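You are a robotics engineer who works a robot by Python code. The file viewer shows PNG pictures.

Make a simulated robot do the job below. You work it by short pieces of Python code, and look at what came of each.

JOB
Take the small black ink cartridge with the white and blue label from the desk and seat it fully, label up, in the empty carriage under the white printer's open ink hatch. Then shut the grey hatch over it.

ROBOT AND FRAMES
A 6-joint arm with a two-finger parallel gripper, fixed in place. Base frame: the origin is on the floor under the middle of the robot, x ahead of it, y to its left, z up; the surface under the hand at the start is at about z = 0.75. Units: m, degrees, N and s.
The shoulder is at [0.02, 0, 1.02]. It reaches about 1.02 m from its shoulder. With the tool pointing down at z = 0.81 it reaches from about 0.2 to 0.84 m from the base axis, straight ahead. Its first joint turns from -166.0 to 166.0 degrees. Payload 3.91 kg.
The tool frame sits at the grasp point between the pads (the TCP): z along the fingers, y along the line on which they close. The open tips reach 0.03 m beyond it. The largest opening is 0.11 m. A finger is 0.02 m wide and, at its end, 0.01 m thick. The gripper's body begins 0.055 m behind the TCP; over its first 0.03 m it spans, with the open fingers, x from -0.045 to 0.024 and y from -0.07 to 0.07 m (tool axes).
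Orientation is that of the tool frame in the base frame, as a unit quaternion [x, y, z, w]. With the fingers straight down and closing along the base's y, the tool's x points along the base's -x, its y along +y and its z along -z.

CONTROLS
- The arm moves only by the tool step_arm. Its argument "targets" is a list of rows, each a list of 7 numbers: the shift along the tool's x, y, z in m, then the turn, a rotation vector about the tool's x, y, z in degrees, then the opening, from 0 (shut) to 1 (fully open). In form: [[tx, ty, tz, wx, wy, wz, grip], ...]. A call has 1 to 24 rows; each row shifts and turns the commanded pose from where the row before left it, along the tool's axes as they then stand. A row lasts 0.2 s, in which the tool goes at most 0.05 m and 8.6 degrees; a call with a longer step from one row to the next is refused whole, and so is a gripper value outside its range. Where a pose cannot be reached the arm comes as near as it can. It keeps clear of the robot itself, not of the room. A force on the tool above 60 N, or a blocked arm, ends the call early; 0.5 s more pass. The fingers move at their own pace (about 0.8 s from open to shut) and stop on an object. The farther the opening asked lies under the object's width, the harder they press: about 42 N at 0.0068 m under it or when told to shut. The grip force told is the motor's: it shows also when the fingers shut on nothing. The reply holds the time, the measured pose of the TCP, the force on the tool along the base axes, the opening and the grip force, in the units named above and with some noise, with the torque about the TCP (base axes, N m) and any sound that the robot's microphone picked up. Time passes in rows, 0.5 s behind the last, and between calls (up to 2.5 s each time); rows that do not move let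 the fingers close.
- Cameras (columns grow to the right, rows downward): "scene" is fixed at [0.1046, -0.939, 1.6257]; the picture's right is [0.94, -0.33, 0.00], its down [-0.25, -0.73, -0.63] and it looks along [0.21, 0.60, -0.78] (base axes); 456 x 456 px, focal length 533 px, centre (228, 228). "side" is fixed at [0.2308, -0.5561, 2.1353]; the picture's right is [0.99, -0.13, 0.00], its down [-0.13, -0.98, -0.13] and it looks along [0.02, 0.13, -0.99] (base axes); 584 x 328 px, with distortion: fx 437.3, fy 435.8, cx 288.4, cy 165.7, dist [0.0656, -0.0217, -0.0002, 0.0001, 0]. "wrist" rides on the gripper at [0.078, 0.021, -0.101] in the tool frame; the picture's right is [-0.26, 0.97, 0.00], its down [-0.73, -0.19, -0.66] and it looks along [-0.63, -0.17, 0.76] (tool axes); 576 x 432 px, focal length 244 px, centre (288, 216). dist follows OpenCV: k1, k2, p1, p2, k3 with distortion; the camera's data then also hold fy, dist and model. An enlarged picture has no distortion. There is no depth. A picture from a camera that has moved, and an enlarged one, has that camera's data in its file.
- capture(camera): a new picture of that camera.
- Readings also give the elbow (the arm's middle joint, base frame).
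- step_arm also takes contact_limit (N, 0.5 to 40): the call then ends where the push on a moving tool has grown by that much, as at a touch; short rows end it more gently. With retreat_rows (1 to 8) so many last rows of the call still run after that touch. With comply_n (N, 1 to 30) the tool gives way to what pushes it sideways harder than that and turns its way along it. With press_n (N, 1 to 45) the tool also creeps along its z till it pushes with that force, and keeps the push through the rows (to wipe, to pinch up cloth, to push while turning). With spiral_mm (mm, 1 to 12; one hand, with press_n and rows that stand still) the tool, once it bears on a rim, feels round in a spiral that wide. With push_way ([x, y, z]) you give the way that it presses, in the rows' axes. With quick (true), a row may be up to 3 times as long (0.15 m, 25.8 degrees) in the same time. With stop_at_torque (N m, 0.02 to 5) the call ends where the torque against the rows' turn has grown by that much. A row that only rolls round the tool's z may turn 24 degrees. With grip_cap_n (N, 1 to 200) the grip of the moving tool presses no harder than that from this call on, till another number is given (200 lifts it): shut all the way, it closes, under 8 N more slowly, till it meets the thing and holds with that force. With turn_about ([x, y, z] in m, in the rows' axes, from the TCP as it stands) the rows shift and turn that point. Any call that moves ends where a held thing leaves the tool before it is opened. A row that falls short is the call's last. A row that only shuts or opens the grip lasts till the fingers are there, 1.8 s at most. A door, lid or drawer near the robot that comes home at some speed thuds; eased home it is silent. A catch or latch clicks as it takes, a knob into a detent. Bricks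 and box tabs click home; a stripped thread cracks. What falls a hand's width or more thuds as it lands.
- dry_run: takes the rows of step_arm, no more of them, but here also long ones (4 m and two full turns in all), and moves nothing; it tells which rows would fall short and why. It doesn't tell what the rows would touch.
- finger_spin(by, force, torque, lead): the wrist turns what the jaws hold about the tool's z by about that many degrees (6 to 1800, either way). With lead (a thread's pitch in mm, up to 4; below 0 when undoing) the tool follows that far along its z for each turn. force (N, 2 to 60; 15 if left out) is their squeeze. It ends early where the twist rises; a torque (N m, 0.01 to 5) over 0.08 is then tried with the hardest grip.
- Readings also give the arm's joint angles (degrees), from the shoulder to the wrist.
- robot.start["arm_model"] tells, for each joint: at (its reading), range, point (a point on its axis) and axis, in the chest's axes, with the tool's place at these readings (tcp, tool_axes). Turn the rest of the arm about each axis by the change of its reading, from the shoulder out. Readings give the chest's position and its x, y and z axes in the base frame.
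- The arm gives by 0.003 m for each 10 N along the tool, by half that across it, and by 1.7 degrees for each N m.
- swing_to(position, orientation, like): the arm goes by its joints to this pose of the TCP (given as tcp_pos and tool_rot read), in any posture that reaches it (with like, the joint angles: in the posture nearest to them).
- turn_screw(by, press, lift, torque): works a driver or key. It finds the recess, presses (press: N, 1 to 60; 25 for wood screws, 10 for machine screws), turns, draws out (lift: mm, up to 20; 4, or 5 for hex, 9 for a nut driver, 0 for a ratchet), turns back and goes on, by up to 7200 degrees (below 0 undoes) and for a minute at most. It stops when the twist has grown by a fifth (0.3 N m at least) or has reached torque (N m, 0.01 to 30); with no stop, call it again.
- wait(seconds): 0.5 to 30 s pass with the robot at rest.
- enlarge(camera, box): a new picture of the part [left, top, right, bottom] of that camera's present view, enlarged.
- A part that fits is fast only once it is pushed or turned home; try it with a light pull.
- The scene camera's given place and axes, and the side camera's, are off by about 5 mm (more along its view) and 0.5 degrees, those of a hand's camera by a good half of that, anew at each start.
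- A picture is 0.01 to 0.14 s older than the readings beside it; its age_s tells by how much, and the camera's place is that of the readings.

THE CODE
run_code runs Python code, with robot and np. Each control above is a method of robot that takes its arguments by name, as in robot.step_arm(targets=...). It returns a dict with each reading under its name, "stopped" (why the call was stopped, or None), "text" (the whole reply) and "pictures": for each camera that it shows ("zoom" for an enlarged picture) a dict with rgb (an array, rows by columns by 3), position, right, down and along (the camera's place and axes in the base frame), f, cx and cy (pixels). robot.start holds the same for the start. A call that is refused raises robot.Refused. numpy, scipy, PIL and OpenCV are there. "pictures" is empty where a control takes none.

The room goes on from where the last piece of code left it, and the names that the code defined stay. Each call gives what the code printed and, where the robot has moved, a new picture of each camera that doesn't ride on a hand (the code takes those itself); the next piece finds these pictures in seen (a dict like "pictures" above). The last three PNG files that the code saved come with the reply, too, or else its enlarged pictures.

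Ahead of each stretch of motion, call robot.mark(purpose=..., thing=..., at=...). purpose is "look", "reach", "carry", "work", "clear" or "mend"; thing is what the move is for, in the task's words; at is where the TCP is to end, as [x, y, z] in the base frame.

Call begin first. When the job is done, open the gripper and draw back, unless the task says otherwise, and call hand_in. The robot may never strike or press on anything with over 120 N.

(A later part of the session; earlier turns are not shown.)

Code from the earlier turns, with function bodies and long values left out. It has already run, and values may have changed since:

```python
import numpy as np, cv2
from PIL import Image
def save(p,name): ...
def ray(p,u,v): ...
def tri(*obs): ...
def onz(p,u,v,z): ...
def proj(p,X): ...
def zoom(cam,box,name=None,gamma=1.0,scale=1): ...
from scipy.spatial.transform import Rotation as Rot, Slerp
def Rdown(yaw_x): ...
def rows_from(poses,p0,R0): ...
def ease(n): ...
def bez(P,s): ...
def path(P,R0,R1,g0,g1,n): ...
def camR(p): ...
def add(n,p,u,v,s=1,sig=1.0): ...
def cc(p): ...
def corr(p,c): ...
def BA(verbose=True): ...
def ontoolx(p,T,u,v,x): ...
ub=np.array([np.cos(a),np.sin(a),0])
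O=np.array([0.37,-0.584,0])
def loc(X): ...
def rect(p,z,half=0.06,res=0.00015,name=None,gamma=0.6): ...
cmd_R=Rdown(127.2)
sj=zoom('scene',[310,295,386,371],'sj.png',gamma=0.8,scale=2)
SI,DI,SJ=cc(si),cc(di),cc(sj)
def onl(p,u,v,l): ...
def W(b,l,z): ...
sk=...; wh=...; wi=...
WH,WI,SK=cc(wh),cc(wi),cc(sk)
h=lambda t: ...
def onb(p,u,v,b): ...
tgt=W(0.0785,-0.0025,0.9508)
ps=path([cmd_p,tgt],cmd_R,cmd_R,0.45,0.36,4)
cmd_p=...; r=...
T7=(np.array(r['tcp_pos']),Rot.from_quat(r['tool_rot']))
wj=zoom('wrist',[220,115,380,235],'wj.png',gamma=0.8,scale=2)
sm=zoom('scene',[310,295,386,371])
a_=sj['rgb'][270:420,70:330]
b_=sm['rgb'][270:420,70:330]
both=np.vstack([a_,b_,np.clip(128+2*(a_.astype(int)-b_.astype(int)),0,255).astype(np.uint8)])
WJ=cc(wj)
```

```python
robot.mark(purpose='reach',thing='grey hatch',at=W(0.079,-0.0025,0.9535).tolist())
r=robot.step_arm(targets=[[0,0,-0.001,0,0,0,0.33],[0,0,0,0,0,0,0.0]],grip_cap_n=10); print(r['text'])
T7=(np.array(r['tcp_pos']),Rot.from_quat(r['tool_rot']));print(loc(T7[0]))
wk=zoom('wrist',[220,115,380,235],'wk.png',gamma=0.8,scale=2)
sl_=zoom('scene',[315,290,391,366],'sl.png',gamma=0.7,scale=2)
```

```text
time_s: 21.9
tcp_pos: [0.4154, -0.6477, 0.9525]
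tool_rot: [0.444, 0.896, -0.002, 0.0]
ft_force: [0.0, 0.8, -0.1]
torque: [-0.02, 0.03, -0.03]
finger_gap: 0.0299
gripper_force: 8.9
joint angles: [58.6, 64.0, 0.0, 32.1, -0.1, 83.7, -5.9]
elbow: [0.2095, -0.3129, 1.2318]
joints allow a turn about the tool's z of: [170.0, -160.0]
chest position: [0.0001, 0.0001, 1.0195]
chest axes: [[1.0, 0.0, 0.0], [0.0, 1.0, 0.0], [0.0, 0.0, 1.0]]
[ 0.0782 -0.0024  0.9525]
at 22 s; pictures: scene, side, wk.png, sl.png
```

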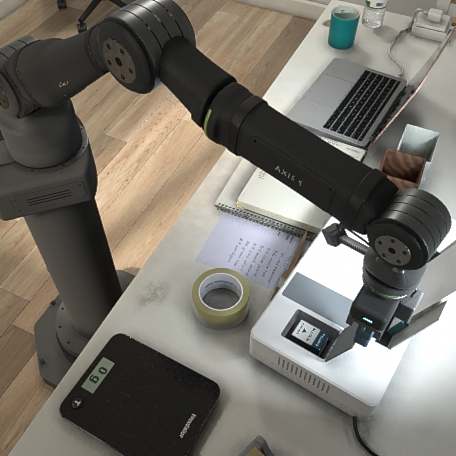

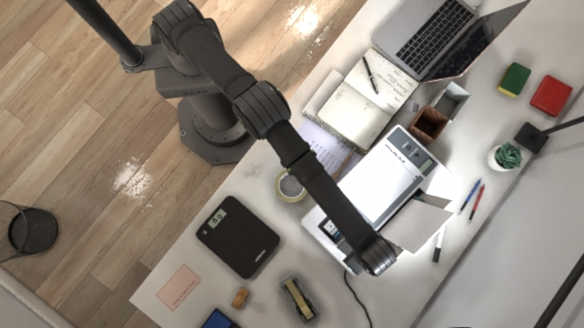

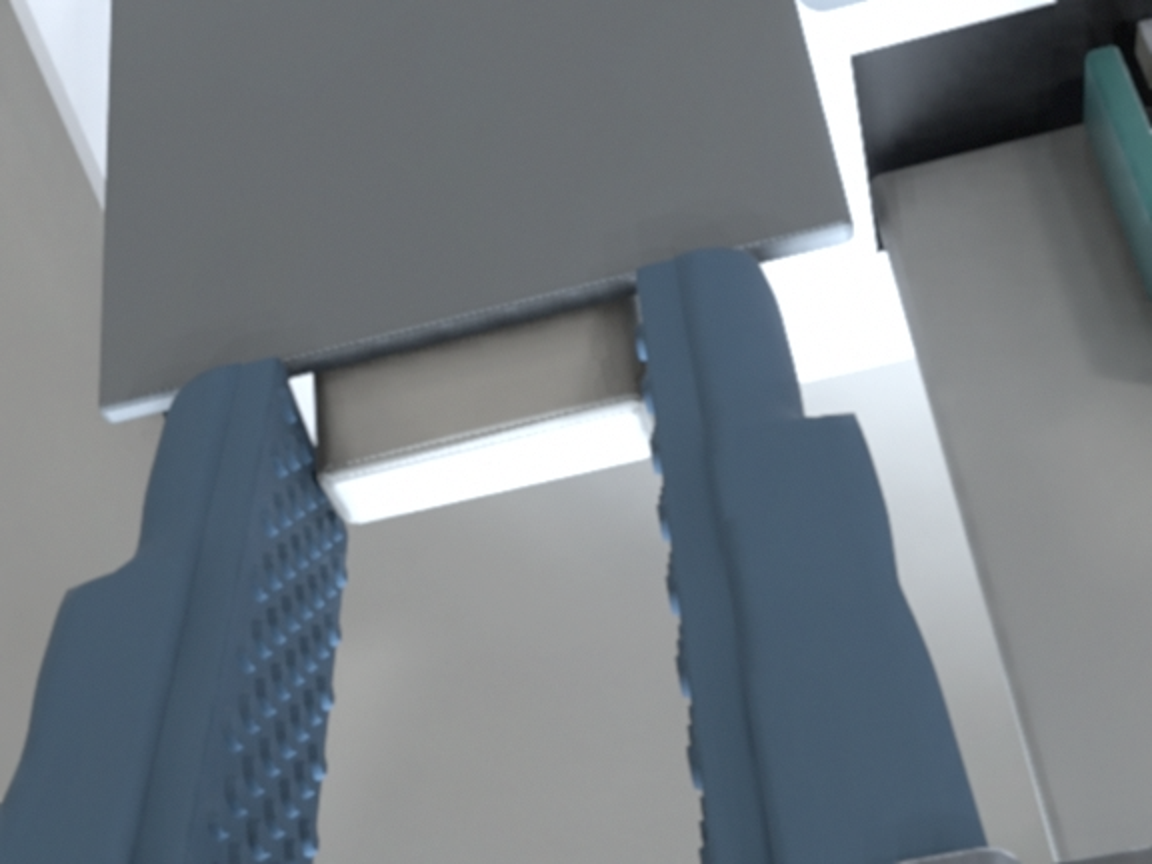

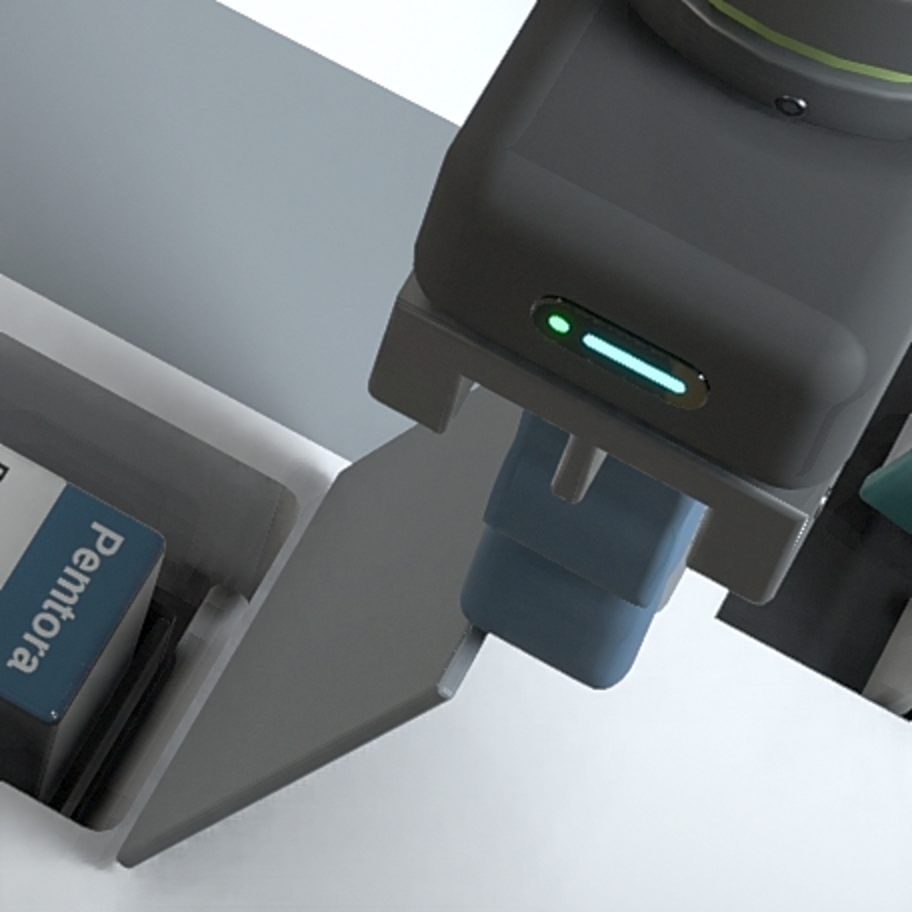

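```python
p_start=W(0.079,-0.0025,0.9532)
rad=np.hypot(0.0373,0.0873);th0=np.arctan2(0.0373,0.0873)
def arcp(deg):
    th=th0-np.radians(deg)
    return p_start+(rad*np.sin(th)-0.0373)*ub+np.array([0,0,rad*np.cos(th)-0.0873])
ps=[(arcp(103*s),cmd_R,0.0) for s in ease(18)]
print(loc(ps[-1][0]),loc(arcp(110)))
robot.mark(purpose='work',thing='shut the grey hatch',at=arcp(110).tolist())
r=robot.step_arm(targets=rows_from(ps,p_start,cmd_R)); print(r['text'])
cmd_p=ps[-1][0].copy()
T8=(np.array(r['tcp_pos']),Rot.from_quat(r['tool_rot']));print(loc(T8[0]))
wl=zoom('wrist',[195,115,395,265],'wl.png',gamma=0.8,scale=2)
sn=zoom('scene',[255,280,355,380],'sn.png',gamma=0.8,scale=2)
```

```text
[-0.0518 -0.0025  0.8826] [-0.0531 -0.0025  0.8711]
time_s: 25.8
tcp_pos: [0.335, -0.5433, 0.8839]
tool_rot: [0.444, 0.896, -0.002, 0.002]
ft_force: [-2.6, -1.0, -0.4]
torque: [-0.03, -0.11, 0.08]
finger_gap: 0.03
gripper_force: 8.8
joint angles: [59.9, 49.3, 0.0, 71.2, -0.1, 59.2, -7.2]
elbow: [0.17, -0.2599, 1.3166]
joints allow a turn about the tool's z of: [180.0, -160.0]
chest position: [0.0, 0.0001, 1.0195]
chest axes: [[1.0, -0.0001, 0.0001], [0.0001, 1.0, 0.0], [-0.0001, 0.0, 1.0]]
[-0.0536 -0.0033  0.8839]
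at 26 s; pictures: scene, side, wl.png, sn.png
```

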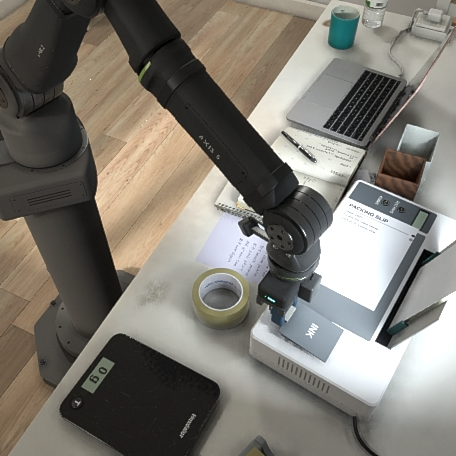

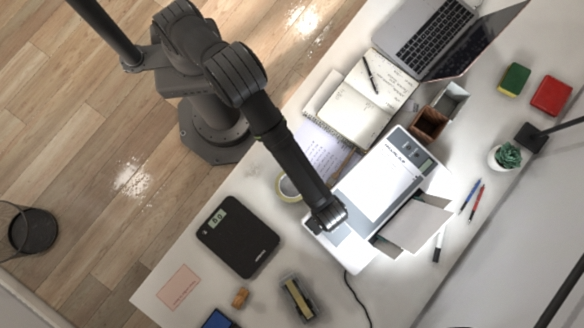

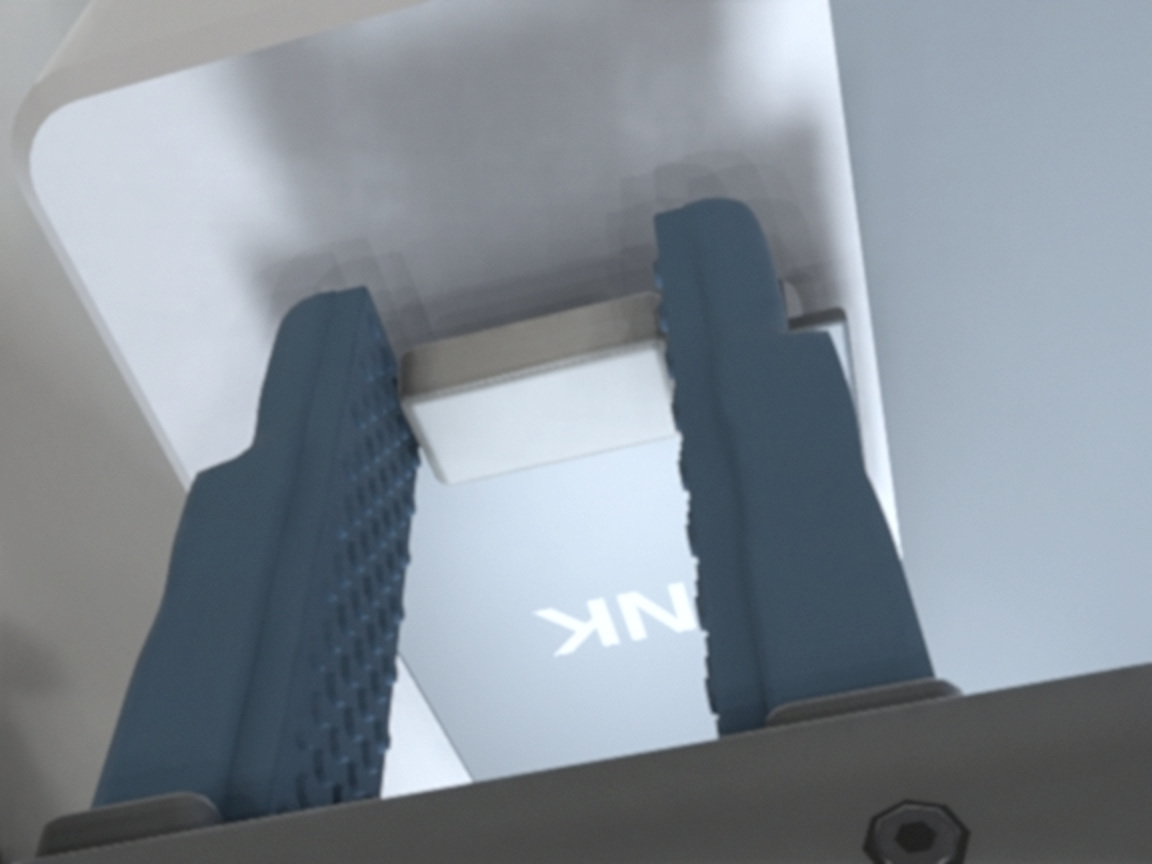

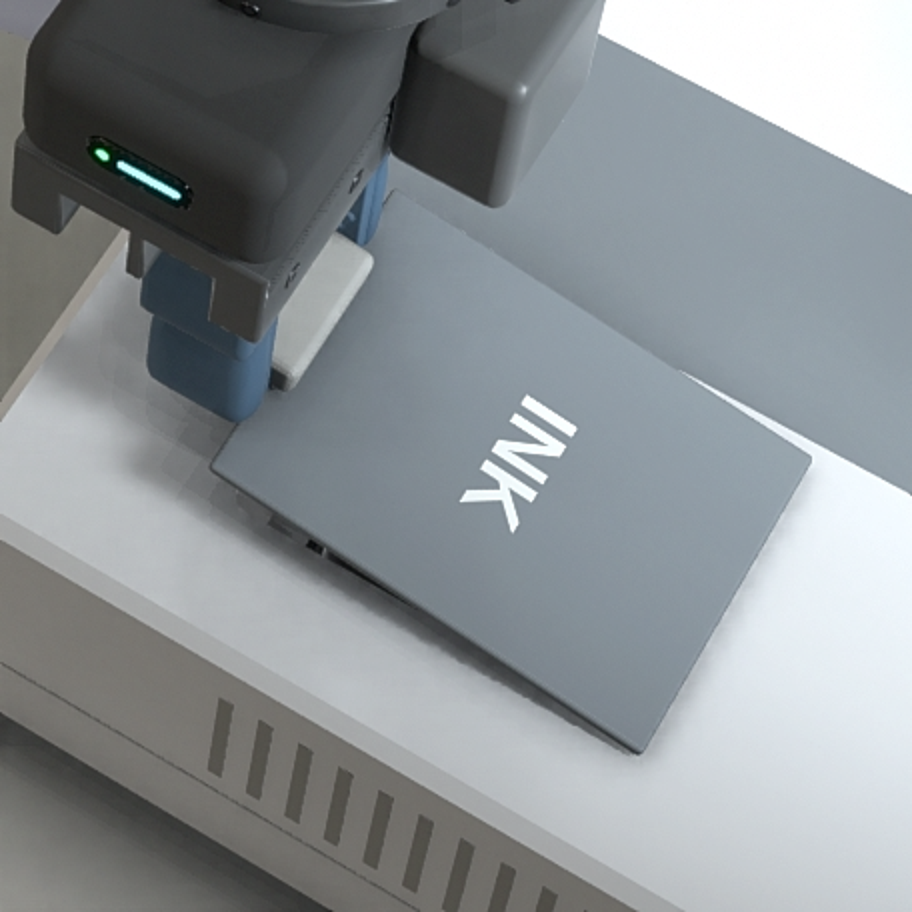

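```python
tgt=W(-0.0535,-0.0025,0.868)
robot.mark(purpose='work',thing='shut the grey hatch',at=tgt.tolist())
ps=[(cmd_p+(tgt-cmd_p)*s,cmd_R,0.0) for s in (0.27,0.52,0.7,0.82,0.92,1.0)]
r=robot.step_arm(targets=rows_from(ps,cmd_p,cmd_R),contact_limit=6); print(r['text'])
T9=(np.array(r['tcp_pos']),Rot.from_quat(r['tool_rot']));print(loc(T9[0]))
wm=zoom('wrist',[195,115,395,265],'wm.png',gamma=0.8,scale=2)
so=zoom('scene',[255,280,355,380],'so.png',gamma=0.8,scale=2)
SO=cc(so)
```

```text
time_s: 27.4
tcp_pos: [0.3351, -0.5428, 0.8681]
tool_rot: [0.445, 0.896, -0.002, 0.003]
ft_force: [-2.0, -2.1, 1.0]
torque: [-0.04, -0.06, -0.01]
finger_gap: 0.03
gripper_force: 9.2
joint angles: [59.9, 50.2, 0.0, 71.9, -0.1, 57.4, -7.1]
elbow: [0.1728, -0.2606, 1.3111]
joints allow a turn about the tool's z of: [180.0, -160.0]
chest position: [0.0, 0.0001, 1.0195]
chest axes: [[1.0, 0.0, 0.0001], [0.0, 1.0, 0.0], [-0.0001, 0.0, 1.0]]
[-0.0539 -0.0029  0.8681]
at 27 s; pictures: scene, side, wm.png, so.png
```

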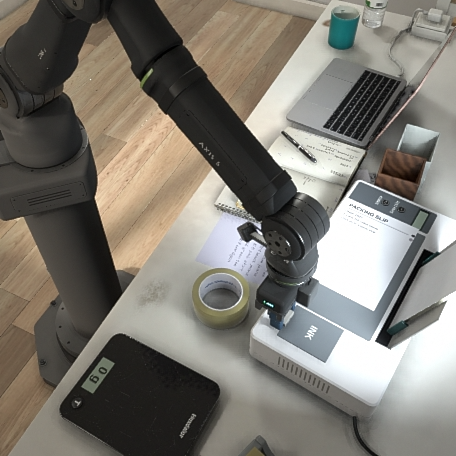

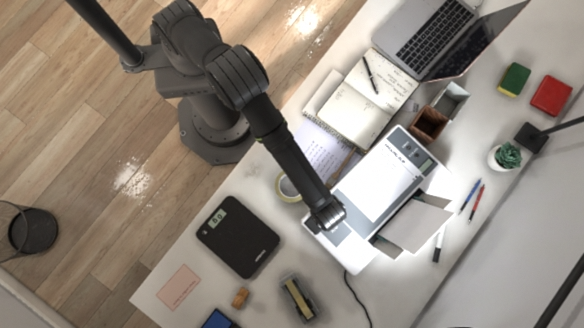

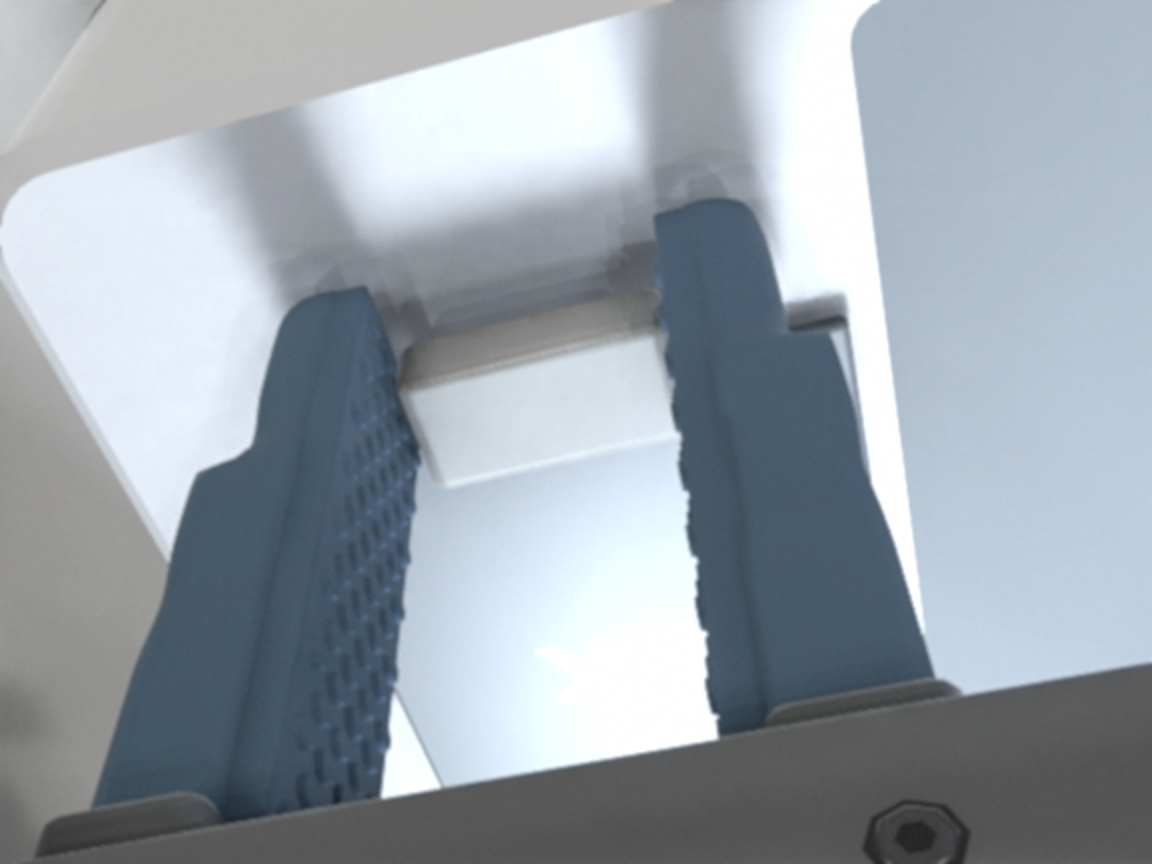

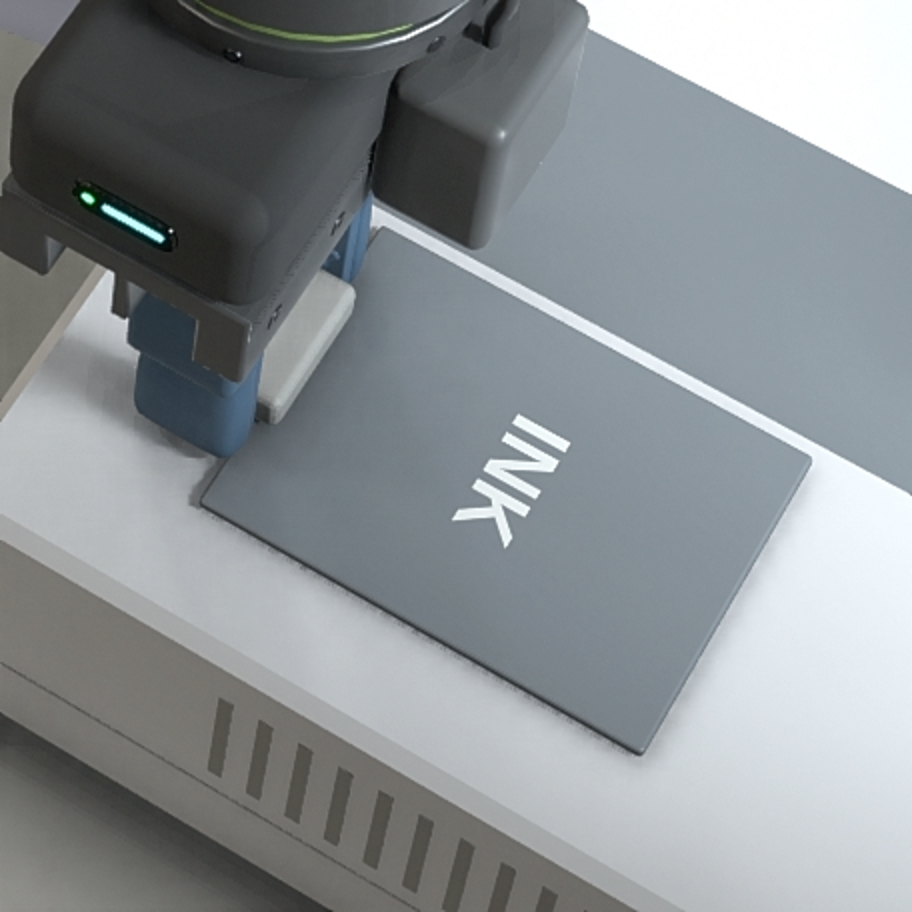

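```python
def hatch_angle(p,pts):
    (fr,br,fl,bl)=[loc(onz(p,u/2,v/2,0.838)) for u,v in pts]
    return fr,br,fl,bl,'angle',np.degrees(((fr[1]-br[1])+(fl[1]-bl[1]))/2/0.55/0.088)
print(hatch_angle(SO,[(201,503),(641,754),(381,226),(813,458)]))
print(hatch_angle(cc(sn),[(210,467),(641,754),(391,188),(813,458)]))
print('grey panel edge',[loc(onz(SO,u/2,v/2,0.834)) for u,v in [(420,226),(700,380),(905,492)]])
print('printer top edge',[loc(onz(SO,u/2,v/2,0.834)) for u,v in [(2,513),(330,703),(690,910)]])
sp=zoom('scene',[265,320,335,375],'sp.png',gamma=1.0,scale=2)
```

```text
(array([-0.0435, -0.0379,  0.838 ]), array([ 0.0434, -0.0377,  0.838 ]), array([-0.0442,  0.0295,  0.838 ]), array([0.0432, 0.0299, 0.838 ]), 'angle', np.float64(-0.39940975811862756))
(array([-0.0457, -0.0309,  0.838 ]), array([ 0.0434, -0.0377,  0.838 ]), array([-0.0466,  0.0377,  0.838 ]), array([0.0432, 0.0299, 0.838 ]), 'angle', np.float64(8.610232480360061))
grey panel edge [array([-0.039 ,  0.0358,  0.834 ]), array([0.0188, 0.0353, 0.834 ]), array([0.0595, 0.0351, 0.834 ])]
printer top edge [array([-0.0729, -0.0571,  0.834 ]), array([-0.0063, -0.0569,  0.834 ]), array([ 0.0627, -0.0564,  0.834 ])]
at 27 s; pictures: sp.png
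```

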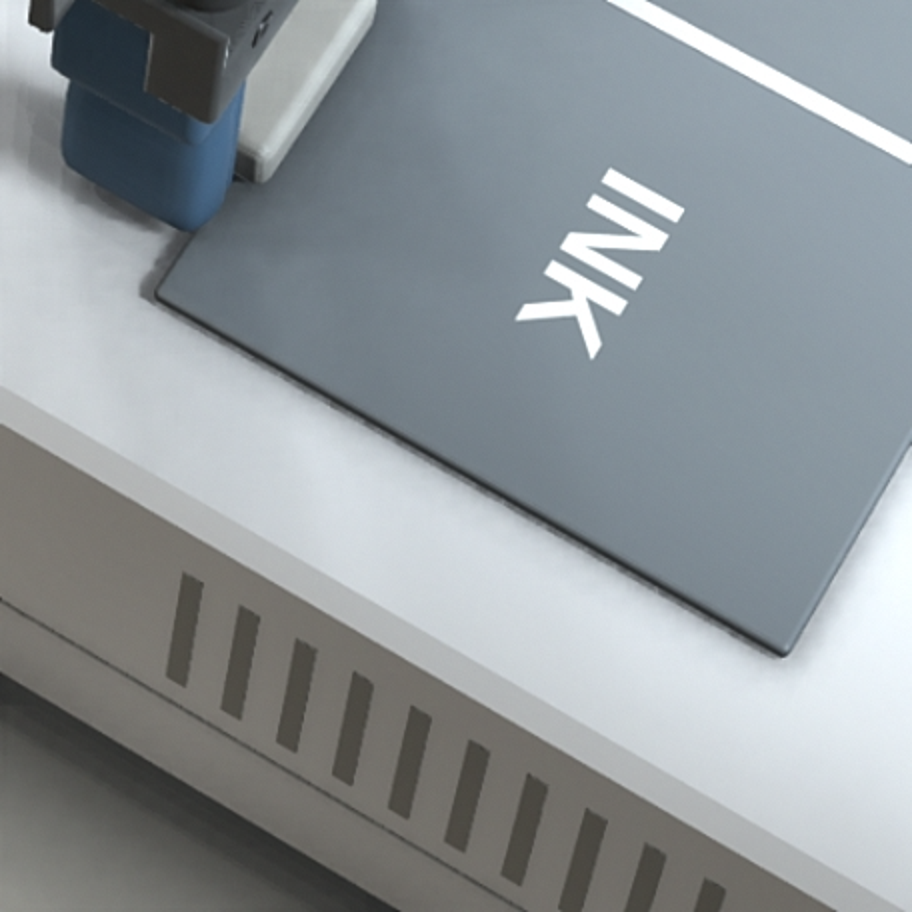

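```python
cmd_p=tgt.copy()
tgt=W(-0.13,-0.0025,0.99)
robot.mark(purpose='clear',thing='grey hatch',at=tgt.tolist())
ps=path([cmd_p,cmd_p+[0,0,0.08],tgt],cmd_R,cmd_R,0.45,1.0,9)
rows=[[0,0,0,0,0,0,0.42],[0,0,0,0,0,0,0.42]]+rows_from(ps,cmd_p,cmd_R)
r=robot.step_arm(targets=rows); print(r['text'])
sq=zoom('scene',[255,280,355,380],'sq.png',gamma=0.8,scale=2)
s0=robot.start['pictures']['scene']['rgb'];s1=robot.capture(camera='scene')['pictures']['scene']['rgb']
Image.fromarray(np.hstack([s0,s1])).resize((1368,684),Image.BICUBIC).save('ba.png')
```

```text
time_s: 30.5
tcp_pos: [0.2898, -0.4811, 0.989]
tool_rot: [0.443, 0.896, 0.0, -0.001]
ft_force: [-0.2, -0.6, -1.0]
torque: [-0.01, -0.05, 0.0]
finger_gap: 0.1081
gripper_force: 0.1
joint angles: [60.7, 32.7, 0.0, 82.3, -0.1, 65.1, -8.0]
elbow: [0.1157, -0.1773, 1.3856]
joints allow a turn about the tool's z of: [180.0, -160.0]
chest position: [0.0001, 0.0001, 1.0195]
chest axes: [[1.0, 0.0, 0.0], [0.0, 1.0, 0.0], [0.0, 0.0, 1.0]]
at 31 s; pictures: scene, side, sq.png, ba.png
```

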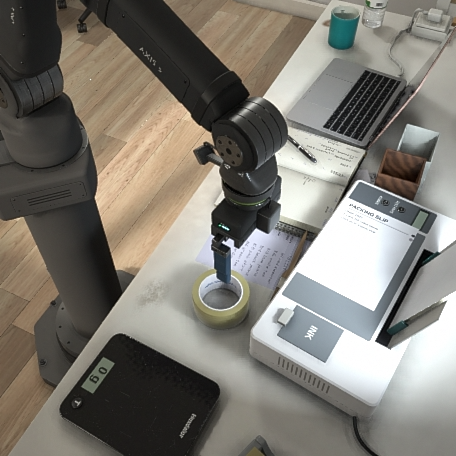

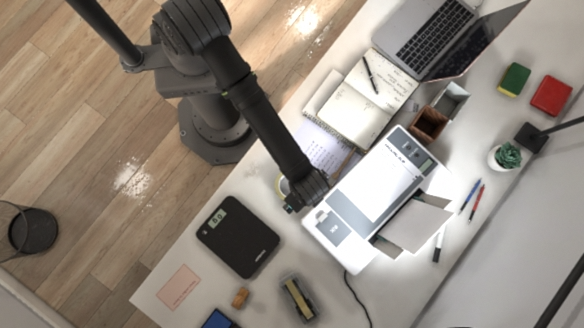

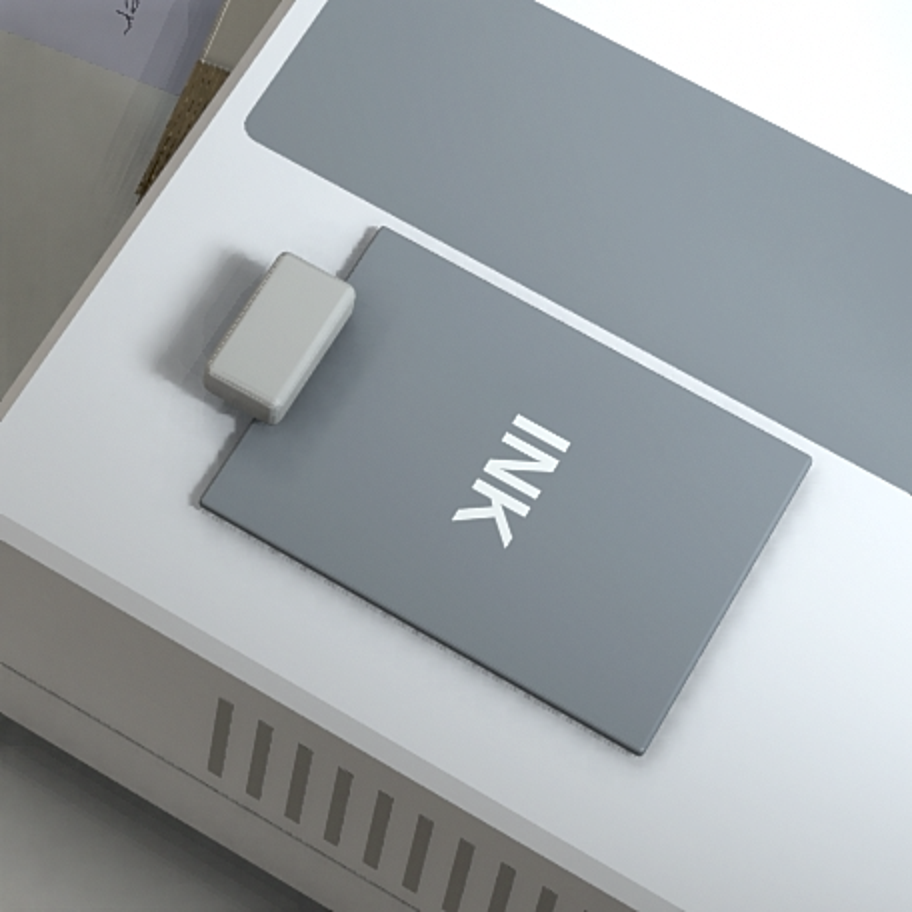

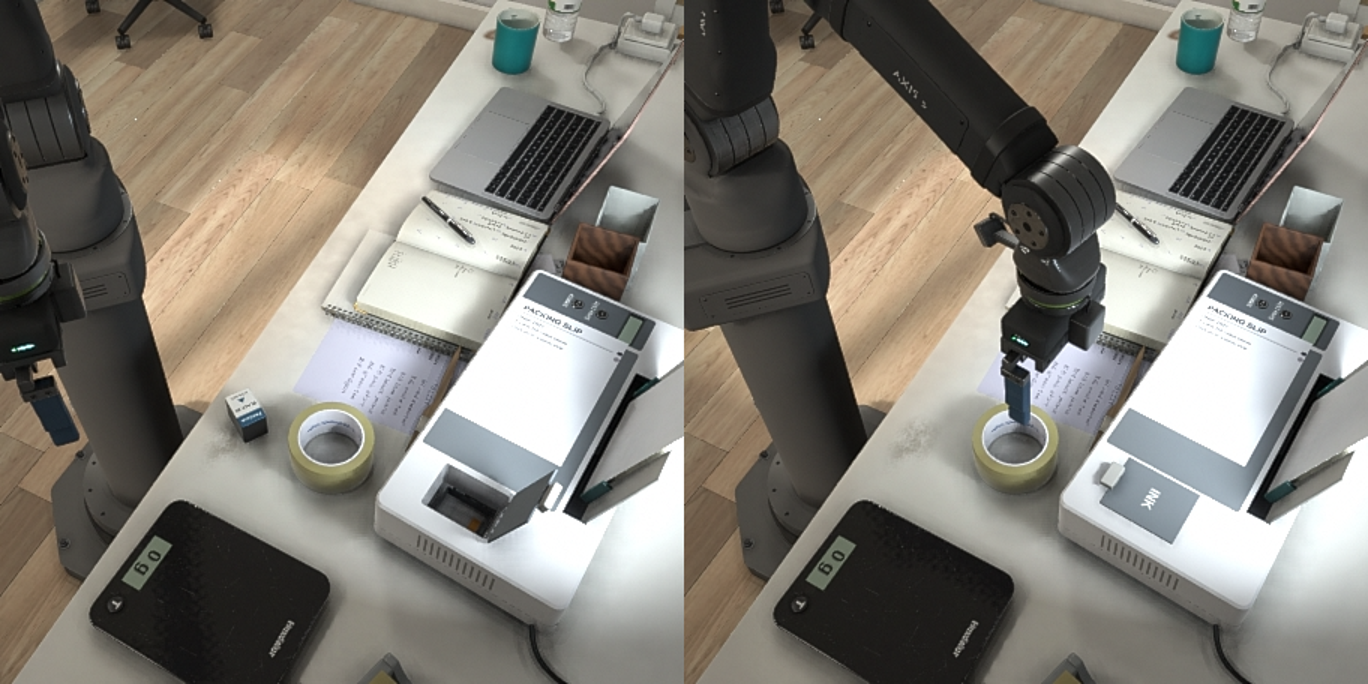

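Request:
hand_in()

```text
Handed in.
```

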